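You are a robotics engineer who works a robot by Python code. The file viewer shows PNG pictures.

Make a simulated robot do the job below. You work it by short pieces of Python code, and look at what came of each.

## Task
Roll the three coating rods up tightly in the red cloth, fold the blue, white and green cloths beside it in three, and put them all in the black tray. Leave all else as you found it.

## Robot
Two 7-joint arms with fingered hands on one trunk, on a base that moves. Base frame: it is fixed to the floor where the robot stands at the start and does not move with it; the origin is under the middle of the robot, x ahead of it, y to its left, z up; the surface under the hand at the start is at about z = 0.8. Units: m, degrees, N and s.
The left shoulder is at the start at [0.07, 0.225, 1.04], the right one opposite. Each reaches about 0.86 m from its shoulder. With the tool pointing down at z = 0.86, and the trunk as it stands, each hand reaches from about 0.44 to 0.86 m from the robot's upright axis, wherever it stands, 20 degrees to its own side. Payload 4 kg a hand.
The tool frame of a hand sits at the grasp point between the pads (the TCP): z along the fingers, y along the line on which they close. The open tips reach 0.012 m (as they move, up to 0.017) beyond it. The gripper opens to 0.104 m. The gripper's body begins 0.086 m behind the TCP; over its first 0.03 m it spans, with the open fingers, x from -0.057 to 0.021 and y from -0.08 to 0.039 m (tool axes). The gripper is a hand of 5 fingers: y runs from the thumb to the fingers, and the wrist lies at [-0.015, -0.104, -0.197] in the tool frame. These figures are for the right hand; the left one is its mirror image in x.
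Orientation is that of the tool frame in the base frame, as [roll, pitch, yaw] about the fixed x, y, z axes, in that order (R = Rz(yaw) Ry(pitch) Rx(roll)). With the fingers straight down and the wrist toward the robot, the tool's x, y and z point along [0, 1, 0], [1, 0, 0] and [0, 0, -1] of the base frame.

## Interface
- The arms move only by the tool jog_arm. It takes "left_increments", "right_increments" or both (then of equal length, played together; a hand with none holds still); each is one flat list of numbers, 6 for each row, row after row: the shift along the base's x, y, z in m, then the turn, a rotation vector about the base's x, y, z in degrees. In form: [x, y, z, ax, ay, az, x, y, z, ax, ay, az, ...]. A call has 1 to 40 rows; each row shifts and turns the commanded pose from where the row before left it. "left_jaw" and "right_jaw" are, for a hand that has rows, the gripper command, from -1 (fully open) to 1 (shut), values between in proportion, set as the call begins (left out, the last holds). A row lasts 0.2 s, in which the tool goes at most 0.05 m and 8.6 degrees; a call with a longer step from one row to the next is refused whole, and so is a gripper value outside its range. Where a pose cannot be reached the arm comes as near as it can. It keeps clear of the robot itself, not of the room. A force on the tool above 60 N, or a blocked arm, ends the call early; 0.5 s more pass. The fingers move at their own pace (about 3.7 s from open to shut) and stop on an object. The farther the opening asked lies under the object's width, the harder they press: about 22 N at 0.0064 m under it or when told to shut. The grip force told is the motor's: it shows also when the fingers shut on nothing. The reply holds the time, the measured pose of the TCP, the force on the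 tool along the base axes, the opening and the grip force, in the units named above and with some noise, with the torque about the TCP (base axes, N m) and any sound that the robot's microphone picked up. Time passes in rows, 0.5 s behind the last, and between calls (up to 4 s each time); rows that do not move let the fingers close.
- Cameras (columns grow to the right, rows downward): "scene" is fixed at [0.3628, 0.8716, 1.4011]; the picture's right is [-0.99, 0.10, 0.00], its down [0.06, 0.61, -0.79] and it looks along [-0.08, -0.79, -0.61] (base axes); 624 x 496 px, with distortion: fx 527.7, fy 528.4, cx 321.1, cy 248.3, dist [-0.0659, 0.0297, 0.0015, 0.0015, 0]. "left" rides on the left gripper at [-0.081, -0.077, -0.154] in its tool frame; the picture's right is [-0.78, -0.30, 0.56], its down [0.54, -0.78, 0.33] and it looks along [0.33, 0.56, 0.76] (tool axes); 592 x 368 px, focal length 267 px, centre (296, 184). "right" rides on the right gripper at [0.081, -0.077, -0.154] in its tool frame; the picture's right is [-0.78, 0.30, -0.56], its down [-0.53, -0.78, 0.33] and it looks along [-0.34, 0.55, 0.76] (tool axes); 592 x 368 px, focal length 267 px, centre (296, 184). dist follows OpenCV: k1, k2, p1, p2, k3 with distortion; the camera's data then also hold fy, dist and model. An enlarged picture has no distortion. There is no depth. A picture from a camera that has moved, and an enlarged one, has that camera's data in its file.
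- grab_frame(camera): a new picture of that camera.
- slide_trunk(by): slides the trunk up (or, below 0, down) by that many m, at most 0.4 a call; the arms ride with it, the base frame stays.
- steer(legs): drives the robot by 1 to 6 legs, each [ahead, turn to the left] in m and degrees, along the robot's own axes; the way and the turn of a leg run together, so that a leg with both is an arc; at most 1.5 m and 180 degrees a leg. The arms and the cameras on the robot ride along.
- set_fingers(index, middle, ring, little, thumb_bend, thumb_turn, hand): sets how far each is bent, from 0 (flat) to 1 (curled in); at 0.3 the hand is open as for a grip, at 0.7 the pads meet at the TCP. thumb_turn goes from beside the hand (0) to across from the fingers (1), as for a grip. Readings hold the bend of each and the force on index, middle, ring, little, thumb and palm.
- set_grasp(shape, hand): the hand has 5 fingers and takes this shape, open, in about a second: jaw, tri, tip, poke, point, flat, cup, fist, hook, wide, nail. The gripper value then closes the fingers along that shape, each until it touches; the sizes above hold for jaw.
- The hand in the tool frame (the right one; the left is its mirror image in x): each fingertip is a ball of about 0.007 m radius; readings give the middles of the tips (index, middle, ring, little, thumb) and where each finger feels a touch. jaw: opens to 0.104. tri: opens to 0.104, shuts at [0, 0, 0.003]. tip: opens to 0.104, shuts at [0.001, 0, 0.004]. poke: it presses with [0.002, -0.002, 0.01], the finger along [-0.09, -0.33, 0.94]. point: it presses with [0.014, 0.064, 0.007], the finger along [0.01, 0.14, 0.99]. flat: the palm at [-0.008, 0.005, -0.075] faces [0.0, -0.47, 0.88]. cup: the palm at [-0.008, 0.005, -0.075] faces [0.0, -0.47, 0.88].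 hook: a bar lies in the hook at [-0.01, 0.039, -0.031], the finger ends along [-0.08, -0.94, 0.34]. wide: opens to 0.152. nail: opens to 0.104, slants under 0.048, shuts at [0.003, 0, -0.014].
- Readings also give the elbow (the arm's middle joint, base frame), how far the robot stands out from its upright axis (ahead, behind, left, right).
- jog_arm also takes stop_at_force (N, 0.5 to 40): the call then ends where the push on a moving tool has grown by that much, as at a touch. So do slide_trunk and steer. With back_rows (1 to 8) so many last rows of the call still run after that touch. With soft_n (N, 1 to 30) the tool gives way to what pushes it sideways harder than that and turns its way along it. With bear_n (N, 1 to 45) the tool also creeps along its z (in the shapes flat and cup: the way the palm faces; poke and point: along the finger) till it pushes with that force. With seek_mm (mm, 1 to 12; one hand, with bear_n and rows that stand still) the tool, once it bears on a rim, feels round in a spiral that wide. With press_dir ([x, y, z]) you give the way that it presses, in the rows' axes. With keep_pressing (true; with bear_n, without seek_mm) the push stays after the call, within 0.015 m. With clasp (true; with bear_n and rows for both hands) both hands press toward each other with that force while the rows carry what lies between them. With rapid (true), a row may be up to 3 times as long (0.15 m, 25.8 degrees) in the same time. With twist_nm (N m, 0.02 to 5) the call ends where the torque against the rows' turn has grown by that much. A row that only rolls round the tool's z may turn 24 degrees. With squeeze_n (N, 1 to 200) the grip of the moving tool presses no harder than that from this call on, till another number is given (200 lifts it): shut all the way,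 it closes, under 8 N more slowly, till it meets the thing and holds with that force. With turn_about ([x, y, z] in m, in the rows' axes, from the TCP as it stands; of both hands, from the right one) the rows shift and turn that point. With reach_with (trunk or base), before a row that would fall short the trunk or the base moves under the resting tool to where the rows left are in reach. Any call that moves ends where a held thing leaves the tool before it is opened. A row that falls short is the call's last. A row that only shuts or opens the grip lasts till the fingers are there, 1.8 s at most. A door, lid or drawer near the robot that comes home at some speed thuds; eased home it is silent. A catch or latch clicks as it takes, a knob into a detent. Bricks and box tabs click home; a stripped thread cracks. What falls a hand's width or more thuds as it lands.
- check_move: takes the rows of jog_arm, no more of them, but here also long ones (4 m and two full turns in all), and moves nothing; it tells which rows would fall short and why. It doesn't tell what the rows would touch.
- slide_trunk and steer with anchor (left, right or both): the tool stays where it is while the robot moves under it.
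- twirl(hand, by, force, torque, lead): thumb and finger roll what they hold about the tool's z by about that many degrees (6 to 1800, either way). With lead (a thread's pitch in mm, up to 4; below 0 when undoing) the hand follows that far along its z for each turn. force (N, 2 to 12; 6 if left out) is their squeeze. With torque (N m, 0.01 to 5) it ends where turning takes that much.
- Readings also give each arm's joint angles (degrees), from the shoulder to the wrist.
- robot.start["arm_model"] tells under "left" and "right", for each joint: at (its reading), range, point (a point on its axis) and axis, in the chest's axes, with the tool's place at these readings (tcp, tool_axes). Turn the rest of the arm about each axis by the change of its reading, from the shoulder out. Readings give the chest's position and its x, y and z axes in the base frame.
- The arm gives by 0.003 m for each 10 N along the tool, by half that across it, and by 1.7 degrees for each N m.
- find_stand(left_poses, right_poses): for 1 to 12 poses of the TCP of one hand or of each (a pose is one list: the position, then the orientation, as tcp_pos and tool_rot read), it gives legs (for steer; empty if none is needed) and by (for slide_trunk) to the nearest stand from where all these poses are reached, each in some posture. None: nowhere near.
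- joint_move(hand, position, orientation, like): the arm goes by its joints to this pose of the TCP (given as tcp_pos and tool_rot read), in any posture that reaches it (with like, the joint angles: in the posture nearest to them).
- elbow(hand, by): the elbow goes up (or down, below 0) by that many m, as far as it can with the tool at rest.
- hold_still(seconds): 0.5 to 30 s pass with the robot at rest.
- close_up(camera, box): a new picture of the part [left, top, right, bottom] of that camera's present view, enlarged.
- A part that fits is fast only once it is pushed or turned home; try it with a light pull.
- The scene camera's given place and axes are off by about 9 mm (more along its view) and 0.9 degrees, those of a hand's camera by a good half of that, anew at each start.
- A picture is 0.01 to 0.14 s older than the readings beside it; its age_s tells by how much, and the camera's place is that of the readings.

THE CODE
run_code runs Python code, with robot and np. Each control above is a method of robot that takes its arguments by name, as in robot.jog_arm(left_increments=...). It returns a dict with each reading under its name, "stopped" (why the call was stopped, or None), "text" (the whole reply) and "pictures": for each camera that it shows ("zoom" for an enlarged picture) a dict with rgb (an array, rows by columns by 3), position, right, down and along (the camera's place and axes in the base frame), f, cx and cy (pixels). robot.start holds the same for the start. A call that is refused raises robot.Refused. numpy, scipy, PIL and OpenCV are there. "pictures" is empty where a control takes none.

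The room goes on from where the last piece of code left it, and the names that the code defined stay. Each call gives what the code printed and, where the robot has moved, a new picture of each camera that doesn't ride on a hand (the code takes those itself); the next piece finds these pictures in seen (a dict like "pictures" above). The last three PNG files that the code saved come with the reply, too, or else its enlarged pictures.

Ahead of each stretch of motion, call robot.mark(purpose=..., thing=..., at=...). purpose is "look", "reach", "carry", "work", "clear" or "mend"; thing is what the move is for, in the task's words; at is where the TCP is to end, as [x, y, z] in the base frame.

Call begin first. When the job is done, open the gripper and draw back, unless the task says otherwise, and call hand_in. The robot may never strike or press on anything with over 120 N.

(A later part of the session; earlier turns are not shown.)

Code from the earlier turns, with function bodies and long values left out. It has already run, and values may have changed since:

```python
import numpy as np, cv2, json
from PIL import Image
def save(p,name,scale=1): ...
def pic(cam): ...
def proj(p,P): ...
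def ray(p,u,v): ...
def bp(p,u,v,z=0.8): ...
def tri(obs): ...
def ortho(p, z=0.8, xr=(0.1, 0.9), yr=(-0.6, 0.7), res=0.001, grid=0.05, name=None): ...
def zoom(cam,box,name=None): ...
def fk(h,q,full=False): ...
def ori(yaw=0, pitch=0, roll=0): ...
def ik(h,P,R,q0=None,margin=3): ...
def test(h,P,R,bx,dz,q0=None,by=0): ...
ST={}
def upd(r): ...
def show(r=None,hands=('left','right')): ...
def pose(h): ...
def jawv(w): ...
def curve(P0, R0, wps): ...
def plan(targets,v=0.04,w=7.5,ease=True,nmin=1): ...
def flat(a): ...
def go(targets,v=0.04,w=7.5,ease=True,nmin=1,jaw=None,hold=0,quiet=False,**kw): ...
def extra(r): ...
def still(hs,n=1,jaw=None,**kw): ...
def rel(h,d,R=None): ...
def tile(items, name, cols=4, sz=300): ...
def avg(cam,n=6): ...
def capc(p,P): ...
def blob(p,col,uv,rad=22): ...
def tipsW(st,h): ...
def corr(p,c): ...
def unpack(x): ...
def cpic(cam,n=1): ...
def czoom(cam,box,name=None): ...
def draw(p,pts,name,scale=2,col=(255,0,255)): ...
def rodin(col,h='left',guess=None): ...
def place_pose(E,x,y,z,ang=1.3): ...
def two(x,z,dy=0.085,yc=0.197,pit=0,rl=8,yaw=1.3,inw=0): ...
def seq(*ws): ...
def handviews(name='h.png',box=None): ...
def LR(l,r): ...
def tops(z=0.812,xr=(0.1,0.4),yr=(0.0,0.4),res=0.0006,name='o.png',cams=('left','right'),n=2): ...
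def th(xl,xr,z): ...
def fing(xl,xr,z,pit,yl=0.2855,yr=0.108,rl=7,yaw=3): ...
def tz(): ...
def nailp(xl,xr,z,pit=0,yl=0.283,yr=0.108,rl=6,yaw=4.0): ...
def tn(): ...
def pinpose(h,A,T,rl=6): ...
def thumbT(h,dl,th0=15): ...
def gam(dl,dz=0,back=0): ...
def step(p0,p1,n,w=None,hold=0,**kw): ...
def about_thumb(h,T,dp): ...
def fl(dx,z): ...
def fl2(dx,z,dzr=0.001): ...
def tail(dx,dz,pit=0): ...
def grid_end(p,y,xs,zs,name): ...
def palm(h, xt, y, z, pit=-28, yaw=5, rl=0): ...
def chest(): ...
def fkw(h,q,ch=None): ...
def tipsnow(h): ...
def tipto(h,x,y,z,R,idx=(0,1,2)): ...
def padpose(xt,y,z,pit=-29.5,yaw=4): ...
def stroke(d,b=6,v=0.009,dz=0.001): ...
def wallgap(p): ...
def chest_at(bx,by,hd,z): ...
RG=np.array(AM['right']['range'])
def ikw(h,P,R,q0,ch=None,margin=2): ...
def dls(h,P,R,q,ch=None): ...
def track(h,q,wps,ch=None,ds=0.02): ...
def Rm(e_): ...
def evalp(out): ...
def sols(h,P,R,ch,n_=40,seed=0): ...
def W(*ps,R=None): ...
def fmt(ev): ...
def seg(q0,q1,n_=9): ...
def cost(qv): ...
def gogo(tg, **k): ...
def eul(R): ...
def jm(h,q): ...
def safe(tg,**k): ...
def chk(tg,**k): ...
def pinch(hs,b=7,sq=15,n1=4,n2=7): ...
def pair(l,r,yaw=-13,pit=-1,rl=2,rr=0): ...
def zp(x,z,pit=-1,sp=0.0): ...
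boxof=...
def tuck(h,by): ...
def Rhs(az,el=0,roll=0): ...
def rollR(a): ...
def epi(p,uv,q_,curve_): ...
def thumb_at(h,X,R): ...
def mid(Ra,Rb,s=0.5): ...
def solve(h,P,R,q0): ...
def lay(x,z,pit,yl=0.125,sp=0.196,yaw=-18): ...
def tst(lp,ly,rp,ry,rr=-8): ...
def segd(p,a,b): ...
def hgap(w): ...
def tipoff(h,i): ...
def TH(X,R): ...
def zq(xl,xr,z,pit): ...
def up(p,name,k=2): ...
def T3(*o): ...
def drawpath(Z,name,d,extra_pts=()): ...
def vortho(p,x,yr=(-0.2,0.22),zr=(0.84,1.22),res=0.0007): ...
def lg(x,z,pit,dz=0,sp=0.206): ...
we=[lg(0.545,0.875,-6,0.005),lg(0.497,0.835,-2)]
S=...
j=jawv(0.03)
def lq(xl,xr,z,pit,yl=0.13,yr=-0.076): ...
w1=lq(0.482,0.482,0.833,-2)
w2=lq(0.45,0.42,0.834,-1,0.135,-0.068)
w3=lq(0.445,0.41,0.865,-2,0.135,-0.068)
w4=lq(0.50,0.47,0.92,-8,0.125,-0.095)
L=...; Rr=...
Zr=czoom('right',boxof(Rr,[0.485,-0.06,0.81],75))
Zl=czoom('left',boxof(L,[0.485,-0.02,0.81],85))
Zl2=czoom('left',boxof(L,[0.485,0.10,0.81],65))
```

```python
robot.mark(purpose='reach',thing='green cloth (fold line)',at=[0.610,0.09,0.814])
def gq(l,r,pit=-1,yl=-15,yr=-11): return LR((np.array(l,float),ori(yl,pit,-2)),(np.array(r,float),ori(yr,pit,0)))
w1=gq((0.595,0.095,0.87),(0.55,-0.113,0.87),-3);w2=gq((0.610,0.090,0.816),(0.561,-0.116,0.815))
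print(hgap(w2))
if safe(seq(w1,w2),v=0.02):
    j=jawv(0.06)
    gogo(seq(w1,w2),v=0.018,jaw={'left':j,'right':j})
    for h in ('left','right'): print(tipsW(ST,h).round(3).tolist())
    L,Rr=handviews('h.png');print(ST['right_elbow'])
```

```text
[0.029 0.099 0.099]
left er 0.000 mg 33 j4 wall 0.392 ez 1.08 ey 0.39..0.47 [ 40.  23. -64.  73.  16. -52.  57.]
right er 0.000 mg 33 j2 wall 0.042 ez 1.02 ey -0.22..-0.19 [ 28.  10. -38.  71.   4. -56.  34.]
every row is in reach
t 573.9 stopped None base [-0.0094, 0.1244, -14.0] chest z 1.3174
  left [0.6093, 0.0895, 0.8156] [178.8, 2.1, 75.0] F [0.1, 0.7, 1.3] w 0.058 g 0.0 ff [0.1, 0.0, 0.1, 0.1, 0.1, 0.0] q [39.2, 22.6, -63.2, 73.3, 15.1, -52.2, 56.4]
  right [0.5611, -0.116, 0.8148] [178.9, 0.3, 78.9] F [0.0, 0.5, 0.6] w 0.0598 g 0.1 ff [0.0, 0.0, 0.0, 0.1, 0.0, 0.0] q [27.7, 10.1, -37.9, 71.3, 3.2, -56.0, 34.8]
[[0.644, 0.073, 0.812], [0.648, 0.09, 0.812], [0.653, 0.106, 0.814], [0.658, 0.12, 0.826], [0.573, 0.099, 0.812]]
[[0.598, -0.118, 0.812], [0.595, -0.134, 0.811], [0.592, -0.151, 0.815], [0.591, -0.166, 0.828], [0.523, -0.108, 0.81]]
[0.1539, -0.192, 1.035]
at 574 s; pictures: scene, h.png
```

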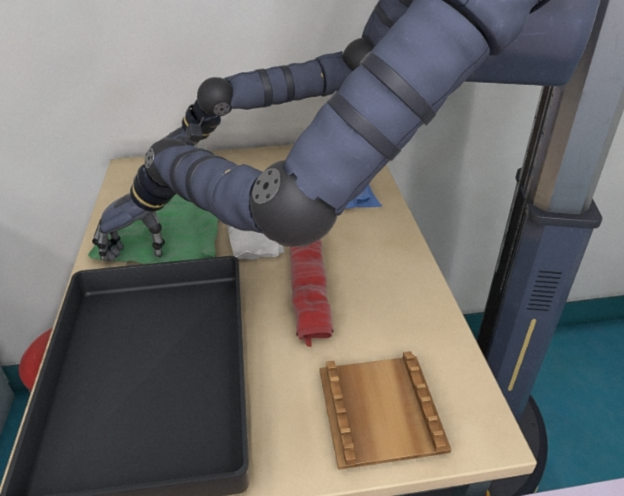

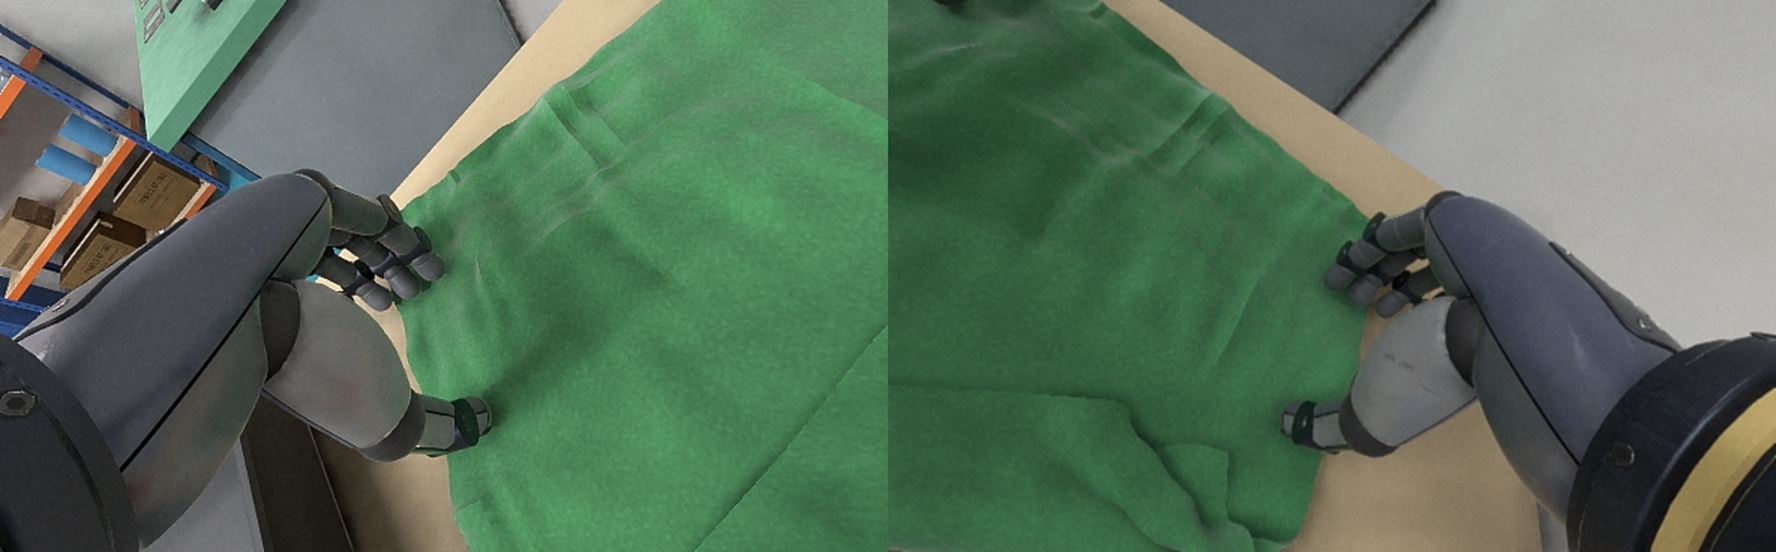

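```python
robot.mark(purpose='work',thing='green cloth (pinch and fold in three)',at=[0.56,0.10,0.826])
pinch(['left','right'],b=9,n1=4,n2=9)
L,Rr=handviews('h.png')
```

```text
t 575.2 stopped None base [-0.0094, 0.1244, -14.0] chest z 1.3175
  left [0.61, 0.0887, 0.8146] [178.9, 2.2, 75.0] F [0.7, 0.9, 10.1] w 0.0612 g 0.0 ff [0.1, 0.0, 0.1, 0.0, 0.0, 0.1] q [39.4, 22.1, -63.1, 72.3, 15.4, -51.7, 56.0]
  right [0.5603, -0.1155, 0.813] [179.0, 0.2, 79.0] F [-0.3, 0.4, 9.1] w 0.0603 g 0.1 ff [0.1, 0.0, 0.1, 0.1, 0.1, 0.1] q [27.9, 9.8, -37.8, 70.4, 3.4, -55.6, 34.6]
left [0.8111 0.8113 0.8132 0.8107]
right [0.8097 0.8094 0.8133 0.8089]
t 579.9 stopped None base [-0.0094, 0.1244, -14.0] chest z 1.3175
  left [0.6095, 0.0891, 0.8135] [178.7, 2.3, 74.9] F [-1.2, 1.3, 8.6] w 0.0011 g 14.7 ff [0.1, 0.0, 0.1, 0.0, 0.1, 0.1] q [39.2, 22.1, -63.1, 72.2, 15.2, -51.4, 56.1]
  right [0.5607, -0.1155, 0.8125] [178.7, 0.0, 79.0] F [-1.4, 0.9, 9.3] w 0.0 g 14.6 ff [0.0, 0.0, 0.1, 0.1, 0.0, 0.0] q [27.7, 9.8, -37.8, 70.3, 3.2, -55.0, 34.7]
left [[0.605, 0.085, 0.812], [0.609, 0.101, 0.811], [0.616, 0.114, 0.812], [0.592, 0.094, 0.812]]
right [[0.559, -0.108, 0.811], [0.555, -0.126, 0.81], [0.555, -0.143, 0.812], [0.543, -0.112, 0.81]]
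at 580 s; pictures: scene, h.png
```

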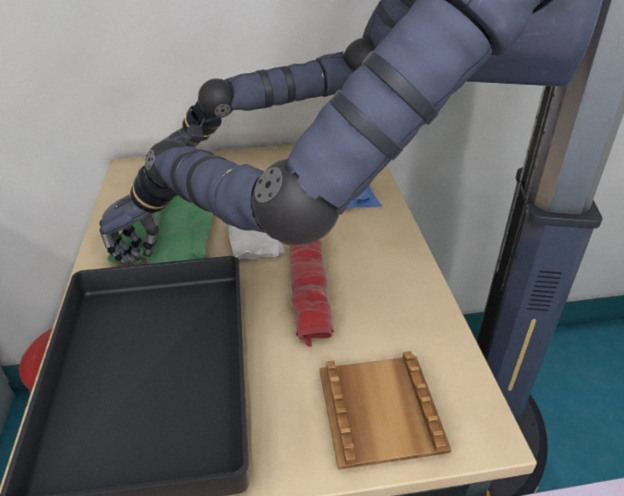

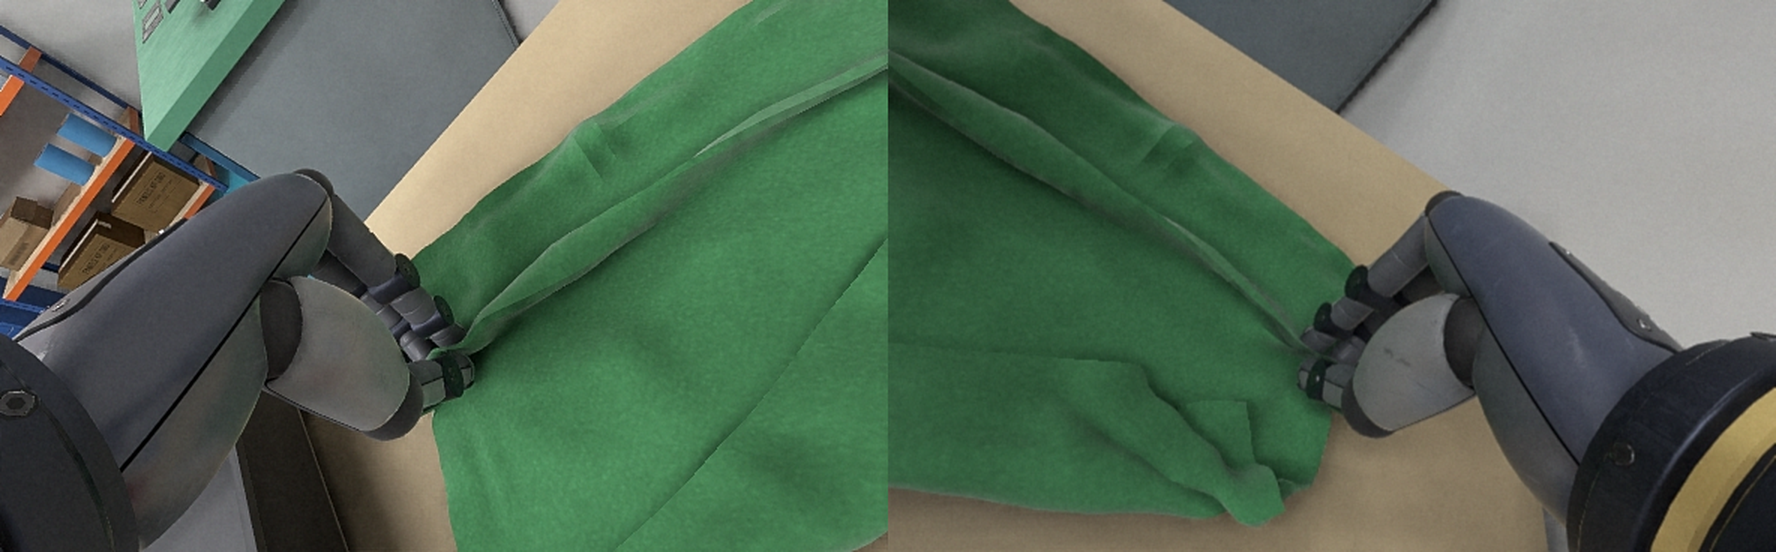

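```python
ws=[gq((0.605,0.092,0.85),(0.563,-0.114,0.85),-3),gq((0.585,0.10,0.93),(0.57,-0.11,0.93),-8,-14,-12),gq((0.573,0.103,1.01),(0.578,-0.107,1.01),-15,-13,-13)]
if safe(seq(*ws),v=0.022):
    gogo(seq(*ws),v=0.022)
    L,Rr=handviews('h.png');print(ST['right_elbow'])
    Zs=czoom('scene',boxof(S,[0.57,0.0,0.91],80));up(Zs,'zs.png')
    Image.fromarray(np.hstack([vortho(L,0.565,zr=(0.79,1.08)),vortho(Rr,0.565,zr=(0.79,1.08))])).save('o1.png')
```

```text
left er 0.000 mg 32 j4 wall 0.394 ez 1.08 ey 0.39..0.45 [ 41.  34. -58. 112.   8. -77.  64.]
right er 0.000 mg 33 j2 wall 0.047 ez 1.04 ey -0.21..-0.19 [ 32.  12. -35.  98.  -1. -75.  37.]
every row is in reach
t 582.7 stopped None base [-0.0094, 0.1244, -14.0] chest z 1.3169
  left [0.5735, 0.1042, 1.0051] [165.3, 1.5, 76.8] F [2.2, -0.4, 0.4] w 0.0009 g 15.0 ff [0.0, 0.0, 0.0, 0.0, 0.0, 0.1] q [41.0, 34.4, -57.9, 112.2, 8.2, -77.0, 63.6]
  right [0.5777, -0.1077, 1.0047] [165.2, -0.2, 77.2] F [0.5, -0.3, -1.6] w 0.0 g 15.1 ff [0.1, 0.0, 0.0, 0.0, 0.1, 0.0] q [31.2, 12.2, -34.9, 98.5, -1.6, -74.2, 36.5]
[0.167, -0.209, 1.047]
at 584 s; pictures: scene, h.png, zs.png, o1.png
```

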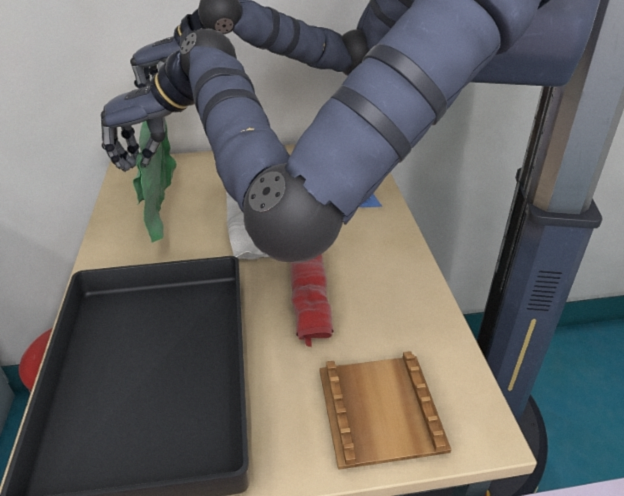

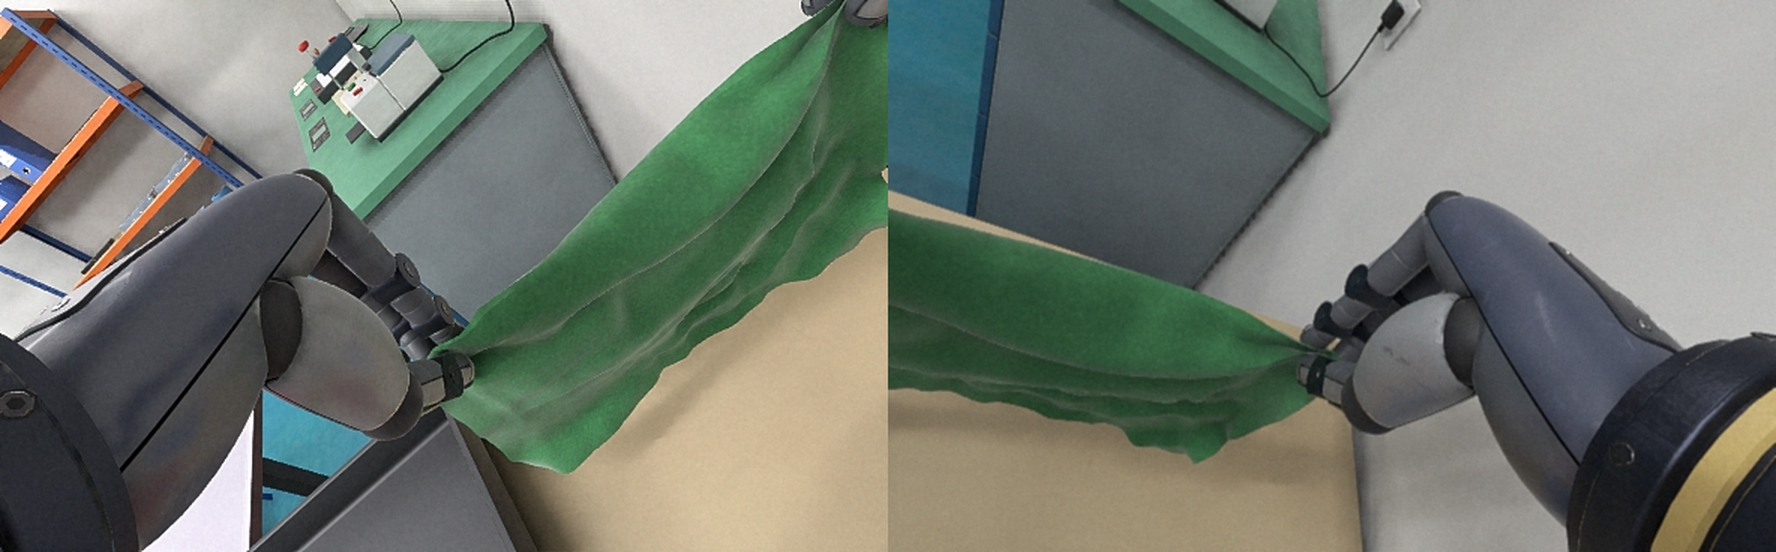

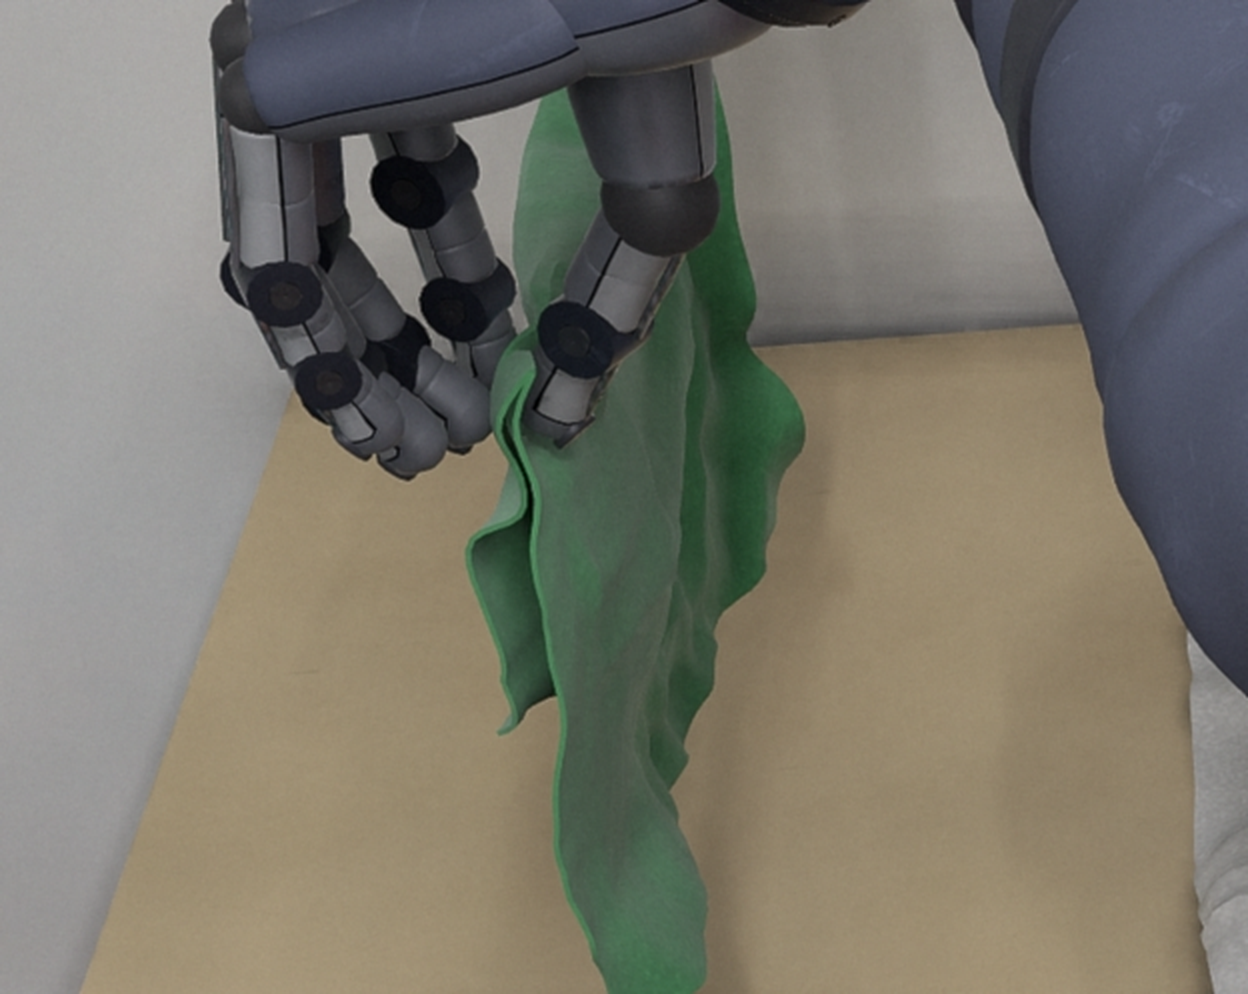

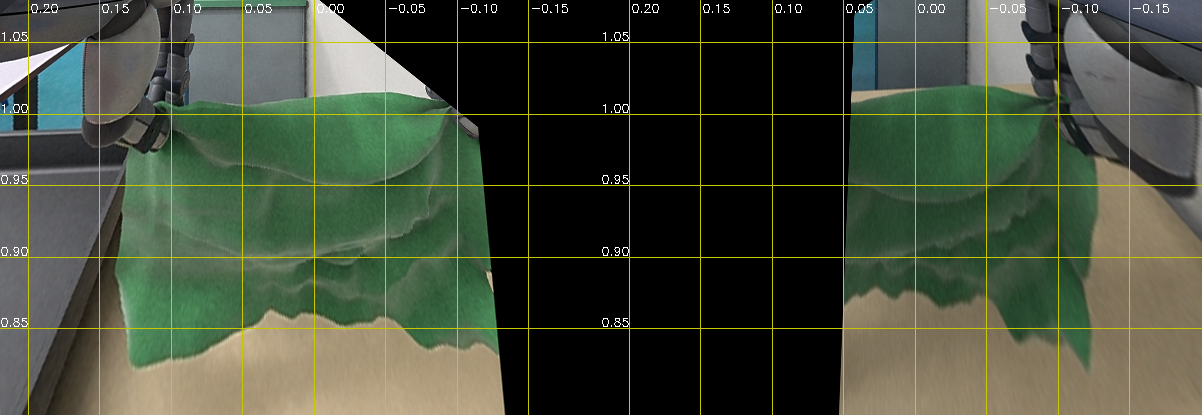

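```python
def g2(x,z,pit,sp=0.218): return gq((x-0.002,0.107,z),(x+0.002,0.107-sp,z),pit,-13,-13)
ws=[g2(0.572,0.99,-14,0.214),g2(0.595,0.962,-12),g2(0.665,0.897,-8)]
if safe(seq(*ws),v=0.014):
    gogo(seq(*ws),v=0.014)
    L,Rr=handviews('h.png');print(ST['right_elbow'])
    Zs=czoom('scene',boxof(S,[0.61,0.0,0.85],70));up(Zs,'zs.png')
    b=ortho(L,0.806,(0.46,0.74),(-0.2,0.2),0.0007)
    c=ortho(Rr,0.806,(0.46,0.74),(-0.2,0.2),0.0007)
    Image.fromarray(np.hstack([b,c])).save('o1.png')
```

```text
left er 0.000 mg 32 j4 wall 0.409 ez 1.11 ey 0.41..0.45 [ 44.  27. -60.  79.  15. -55.  56.]
right er 0.000 mg 25 j2 wall 0.048 ez 1.04 ey -0.21..-0.16 [ 43.   2. -36.  56.   1. -53.  35.]
every row is in reach
t 586.6 stopped None base [-0.0094, 0.1244, -14.0] chest z 1.3175
  left [0.6627, 0.1062, 0.8971] [171.8, 2.1, 77.2] F [1.2, 0.4, 1.7] w 0.0009 g 15.0 ff [0.1, 0.1, 0.0, 0.0, 0.0, 0.0] q [43.2, 26.2, -58.5, 79.0, 14.4, -55.5, 55.5]
  right [0.6672, -0.1114, 0.8964] [171.8, 0.4, 76.7] F [-1.1, -0.6, 1.4] w 0.0 g 14.8 ff [0.0, 0.0, 0.0, 0.0, 0.1, 0.0] q [43.7, 3.1, -39.6, 55.9, 2.0, -52.7, 37.7]
[0.235, -0.171, 1.09]
at 587 s; pictures: scene, h.png, zs.png, o1.png
```

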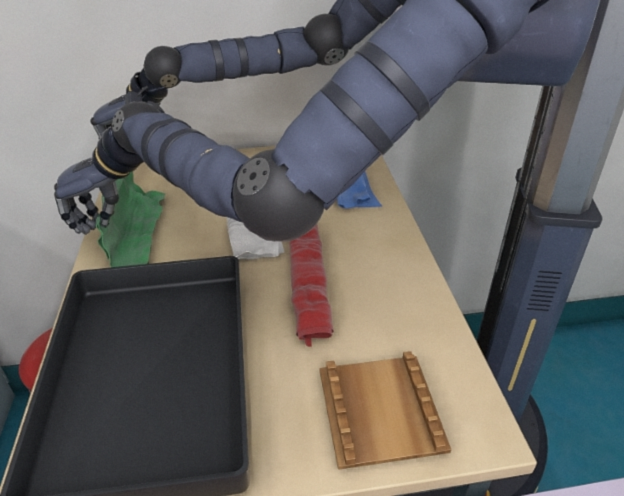

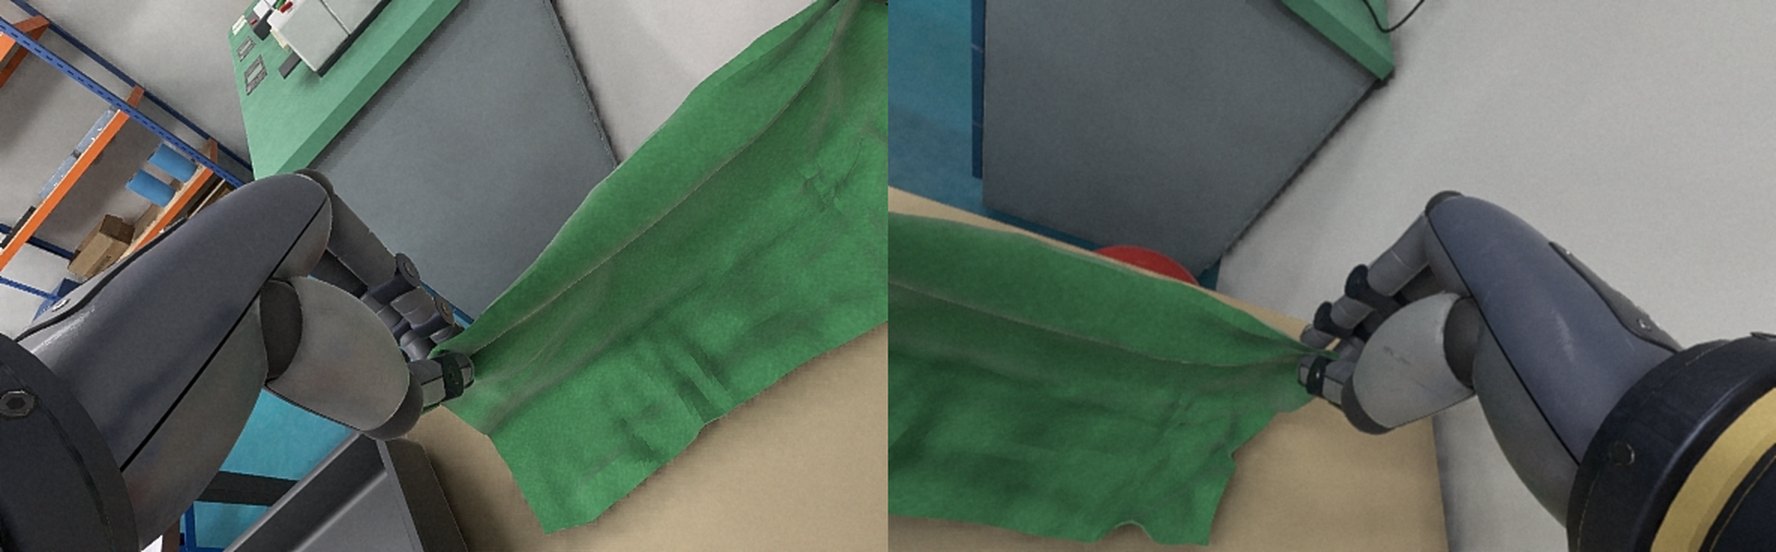

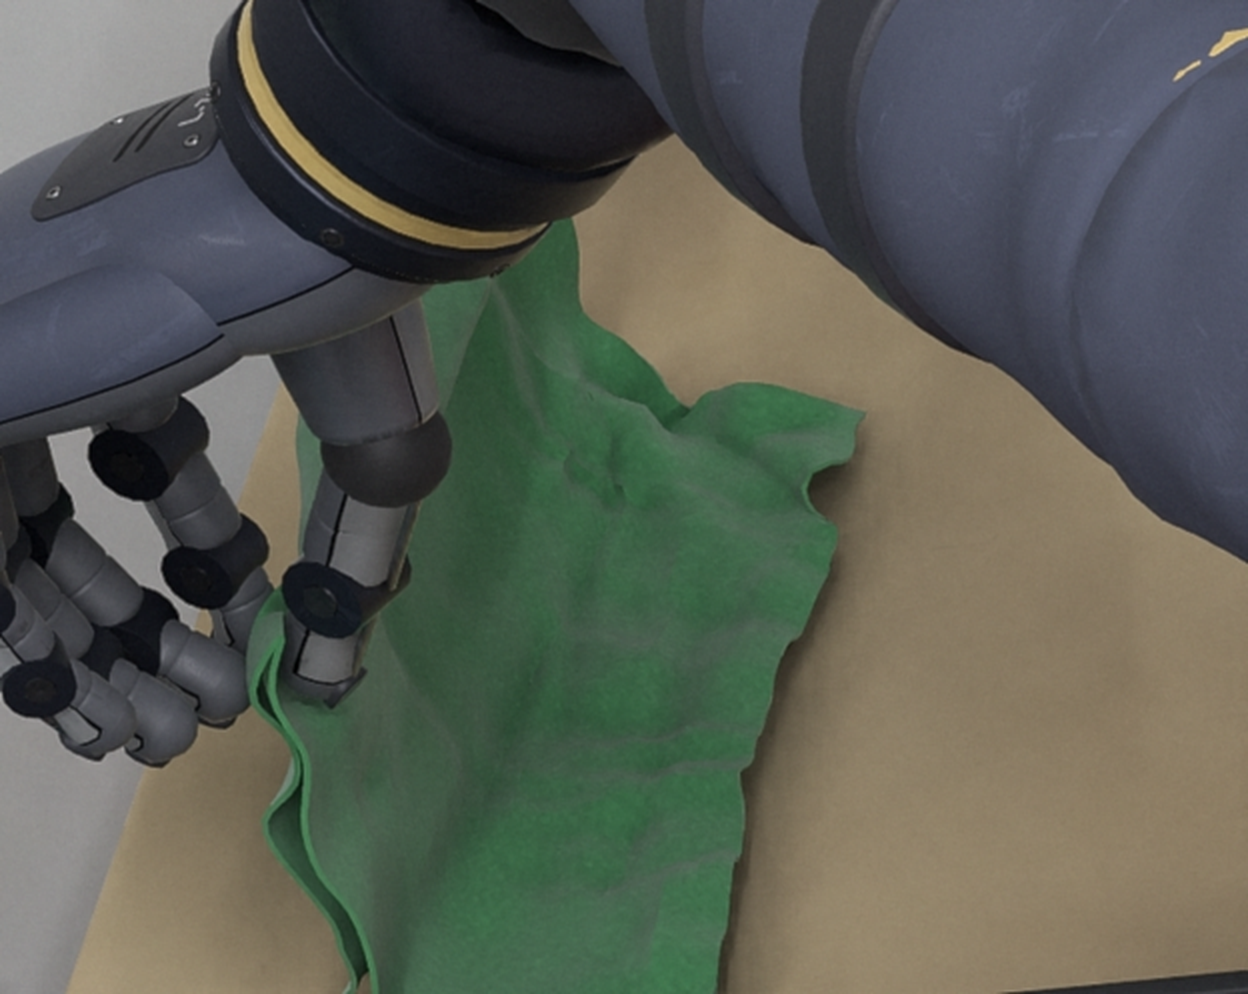

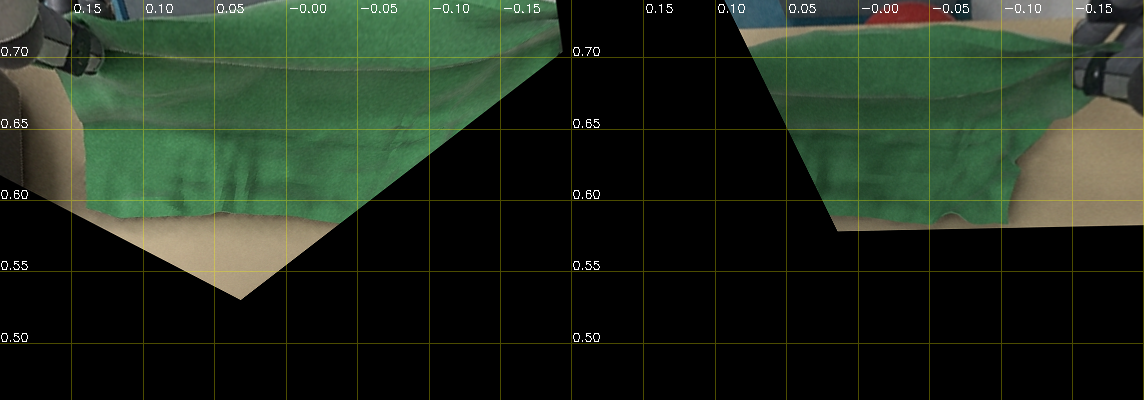

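```python
ws=[g2(0.668,0.886,-8),g2(0.64,0.878,-9),g2(0.613,0.856,-11),g2(0.598,0.829,-12)]
if safe(seq(*ws),v=0.011):
    gogo(seq(*ws),v=0.011)
    L,Rr=handviews('h.png');print(ST['right_elbow'])
    Zs=czoom('scene',boxof(S,[0.62,0.0,0.82],65));up(Zs,'zs.png')
    b=ortho(L,0.81,(0.50,0.74),(-0.2,0.2),0.0006)
    c=ortho(Rr,0.81,(0.50,0.74),(-0.2,0.2),0.0006)
    Image.fromarray(np.hstack([b,c])).save('o1.png')
```

```text
left er 0.000 mg 49 j2 wall 0.409 ez 1.06 ey 0.40..0.42 [ 31.  27. -60.  84.  -4. -52.  68.]
right er 0.000 mg 25 j2 wall 0.068 ez 1.04 ey -0.19..-0.17 [ 29.   9. -41.  68.  -8. -47.  46.]
every row is in reach
t 589.9 stopped None base [-0.0094, 0.1244, -14.0] chest z 1.3173
  left [0.5961, 0.1074, 0.8291] [168.2, 2.0, 77.1] F [1.3, 0.5, -0.5] w 0.0009 g 15.4 ff [0.1, 0.0, 0.1, 0.0, 0.0, 0.0] q [31.0, 27.1, -60.3, 84.4, -3.4, -52.1, 68.0]
  right [0.5999, -0.1105, 0.8295] [168.3, 0.0, 77.2] F [1.1, 0.2, 2.5] w 0.0 g 15.3 ff [0.0, 0.1, 0.0, 0.0, 0.1, 0.1] q [29.4, 8.9, -41.2, 68.0, -7.5, -47.4, 45.9]
[0.164, -0.187, 1.039]
at 590 s; pictures: scene, h.png, zs.png, o1.png
```

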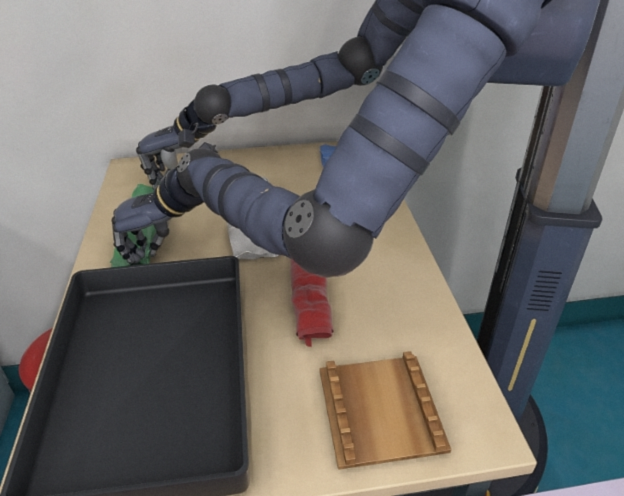

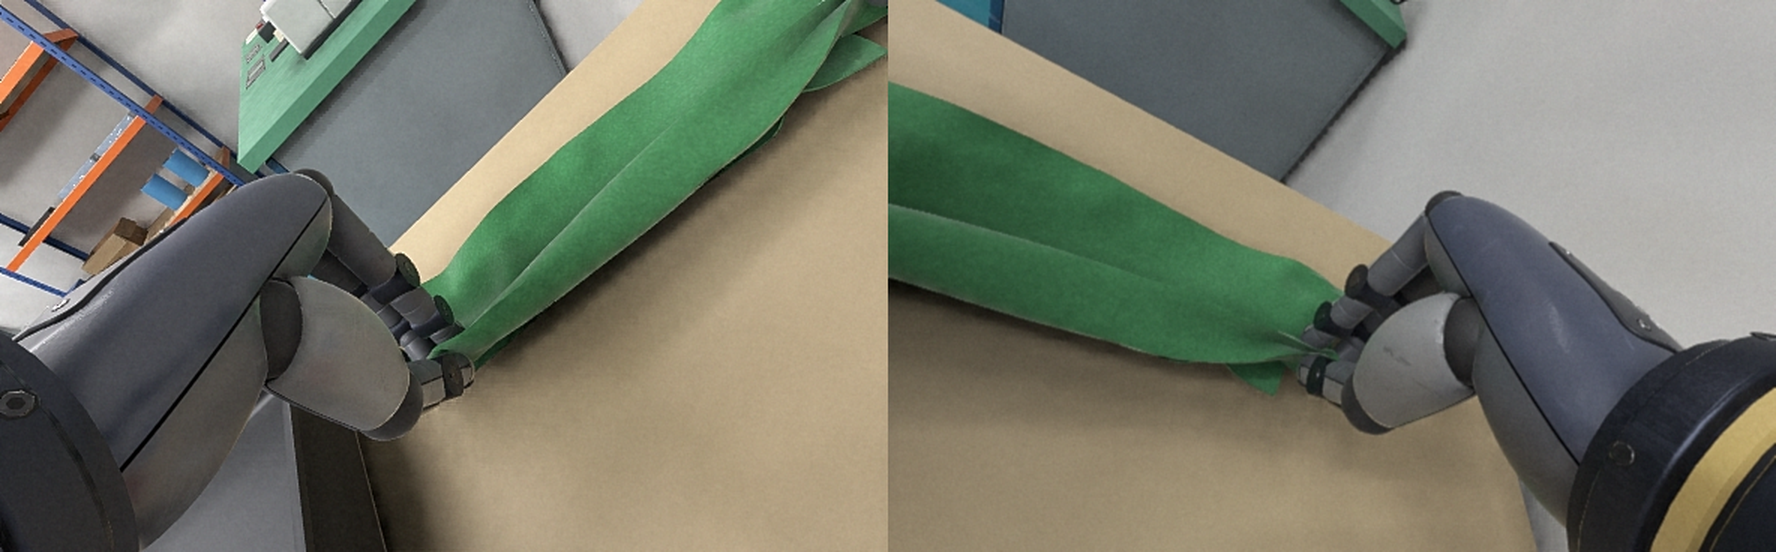

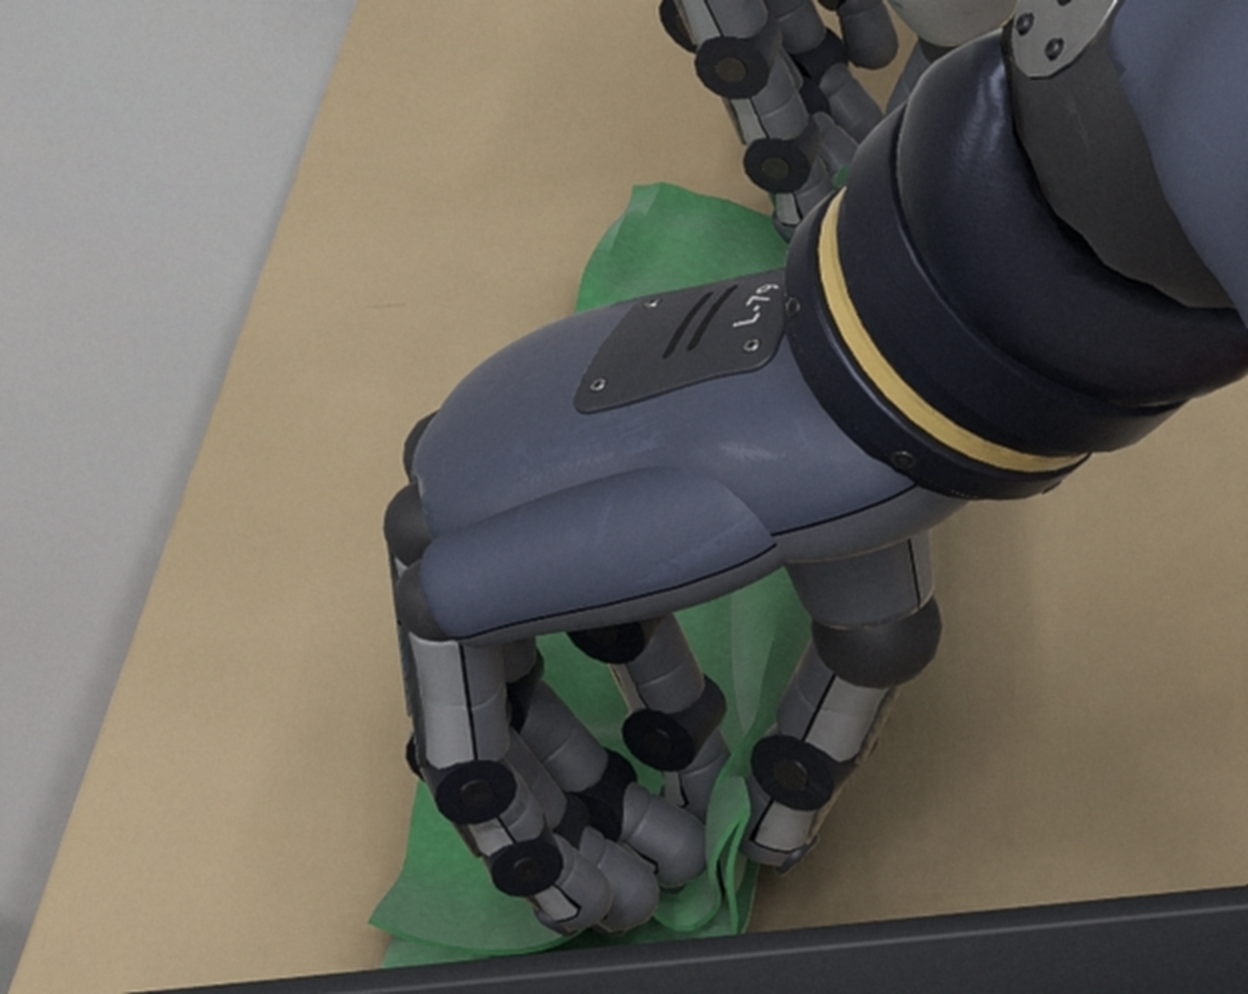

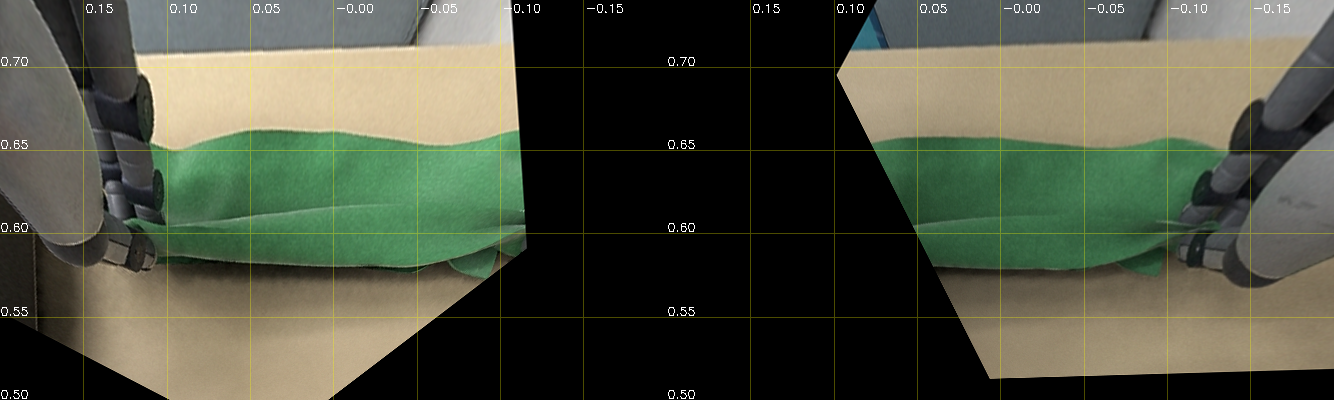

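```python
robot.mark(purpose='clear',thing='green cloth',at=[0.60,0.11,0.90])
j=jawv(0.03)
w1=g2(0.589,0.831,-8);w2=g2(0.568,0.835,-2);w3=g2(0.565,0.86,-2);w4=gq((0.60,0.11,0.905),(0.605,-0.105,0.905),-5,-13,-13)
if safe(seq(w1,w2,w3,w4),v=0.012):
    gogo(seq(w1),v=0.002,jaw={'left':j,'right':j},hold=1)
    gogo(seq(w2,w3,w4),v=0.012)
    L,Rr=handviews('h.png')
    Zs=czoom('scene',boxof(S,[0.62,0.0,0.82],65));up(Zs,'zs.png')
    b=ortho(L,0.81,(0.50,0.74),(-0.2,0.2),0.0006)
    c=ortho(Rr,0.81,(0.50,0.74),(-0.2,0.2),0.0006)
    Image.fromarray(np.hstack([b,c])).save('o1.png')
```

```text
left er 0.000 mg 50 j6 wall 0.408 ez 1.07 ey 0.42..0.43 [ 39.  30. -58.  93.  14. -65.  59.]
right er 0.000 mg 32 j2 wall 0.051 ez 1.04 ey -0.21..-0.19 [ 36.   9. -40.  76.   4. -65.  38.]
every row is in reach
t 591.4 stopped None base [-0.0094, 0.1244, -14.0] chest z 1.3173
  left [0.5873, 0.1065, 0.8313] [171.8, 2.1, 77.0] F [0.2, 0.0, -0.1] w 0.0288 g 0.1 ff [0.0, 0.0, 0.0, 0.1, 0.0, 0.1] q [32.1, 27.4, -60.5, 85.7, 1.9, -54.8, 65.1]
  right [0.5914, -0.1109, 0.8309] [171.7, 0.0, 76.7] F [1.7, 0.3, 1.6] w 0.0304 g 0.0 ff [0.0, 0.0, 0.0, 0.0, 0.0, 0.0] q [29.8, 9.3, -41.0, 69.4, -3.9, -51.4, 43.7]
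t 593.9 stopped None base [-0.0094, 0.1244, -14.0] chest z 1.3168
  left [0.6003, 0.1105, 0.9051] [175.4, 1.7, 76.9] F [0.0, 0.3, 0.1] w 0.0288 g 0.0 ff [0.0, 0.1, 0.1, 0.1, 0.0, 0.0] q [39.1, 30.3, -58.3, 93.1, 14.8, -65.5, 57.9]
  right [0.6045, -0.1054, 0.9044] [175.4, -0.1, 77.0] F [-0.6, -0.6, -0.4] w 0.0304 g 0.1 ff [0.0, 0.1, 0.0, 0.1, 0.1, 0.1] q [35.7, 9.0, -39.1, 75.7, 4.1, -65.0, 37.4]
at 594 s; pictures: scene, h.png, zs.png, o1.png
```

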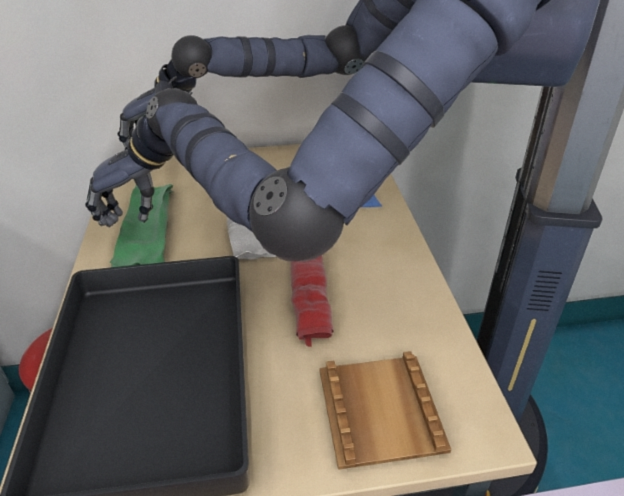

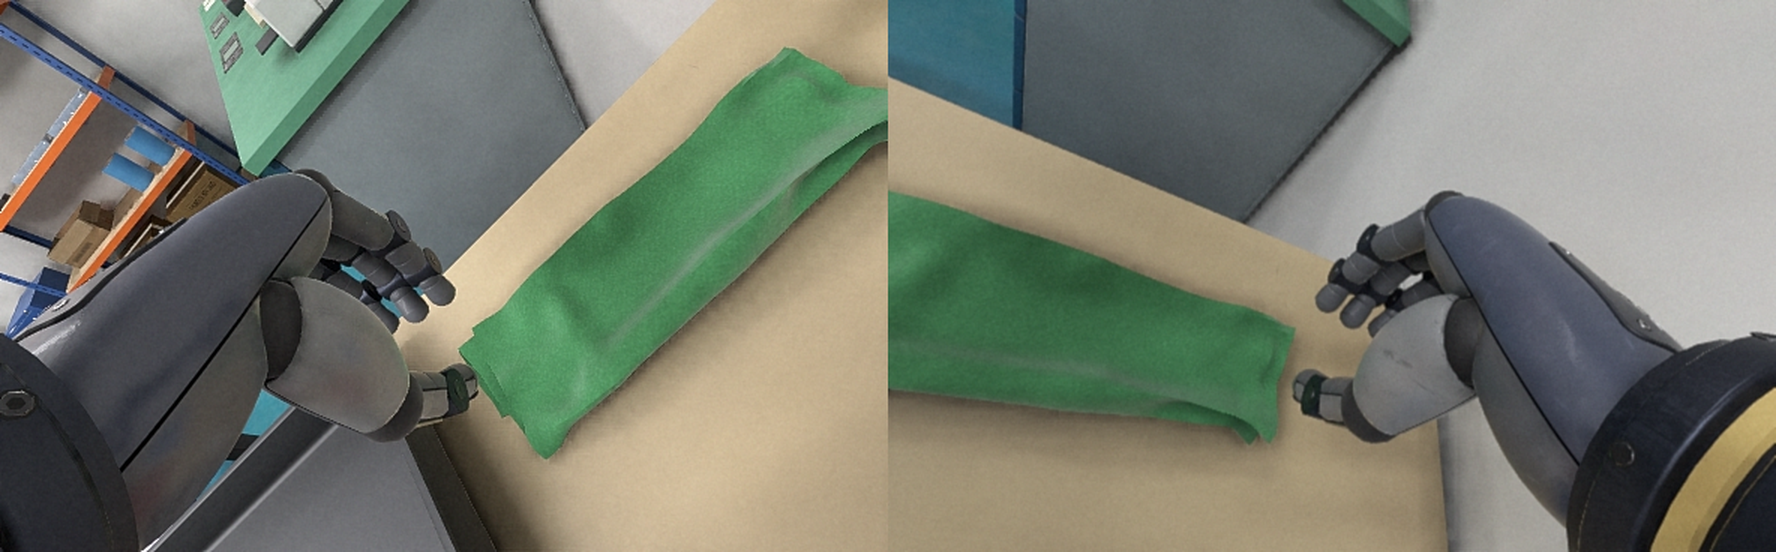

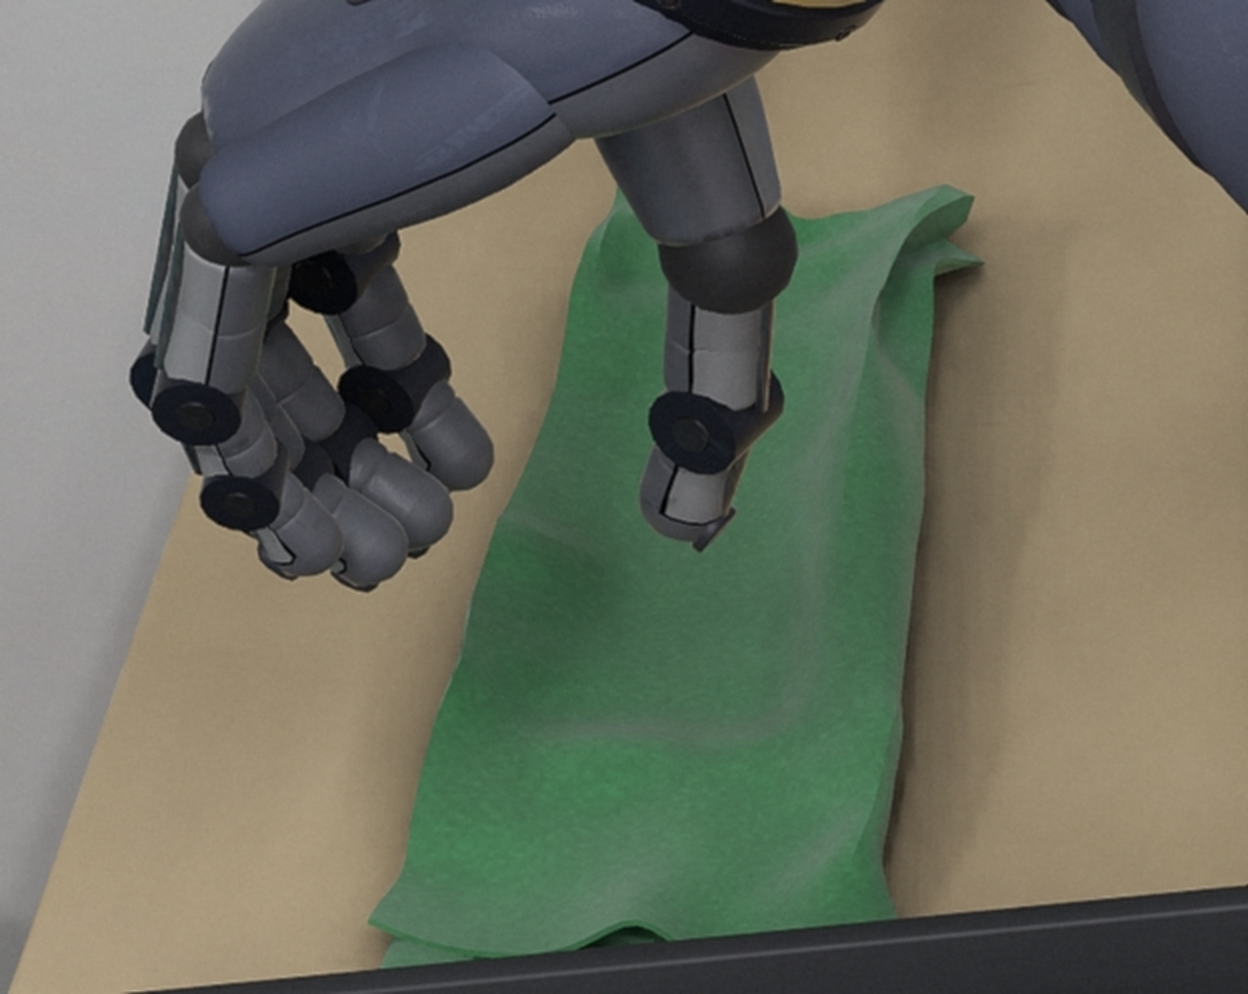

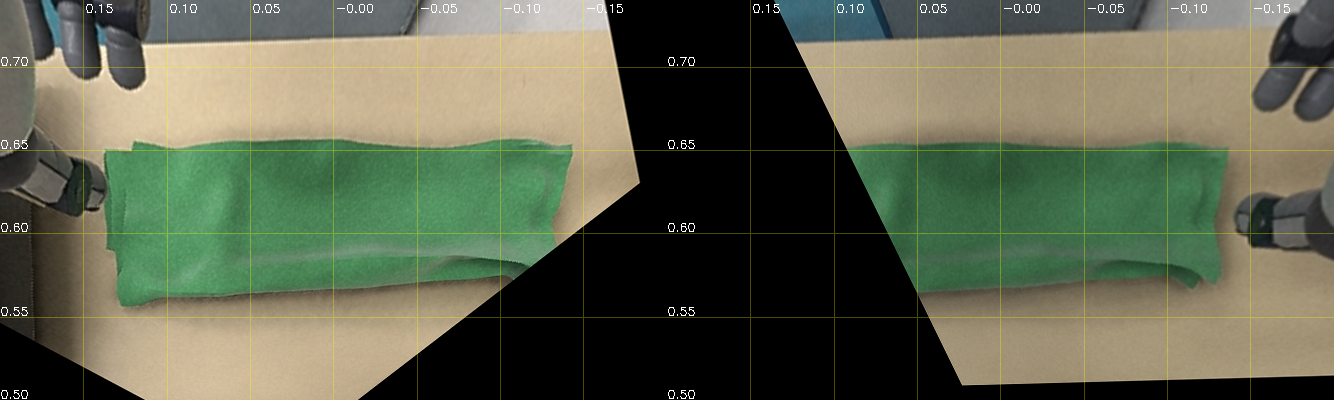

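```python
S=cpic('scene',3);Zt=czoom('scene',[0,240,300,496]);up(Zt,'zs.png')
a=ortho(Zt,0.85,(0.38,0.74),(0.14,0.60),0.0007);b=ortho(Zt,0.806,(0.38,0.74),(0.14,0.60),0.0007)
Image.fromarray(np.hstack([a,b])).save('o1.png')
print(RG)
```

```text
[[ -66.  170.]
 [ -23.  147.]
 [-147.  147.]
 [   2.  144.]
 [-164.  164.]
 [-115.  115.]
 [-172.  172.]]
at 594 s; pictures: zs.png, o1.png
```

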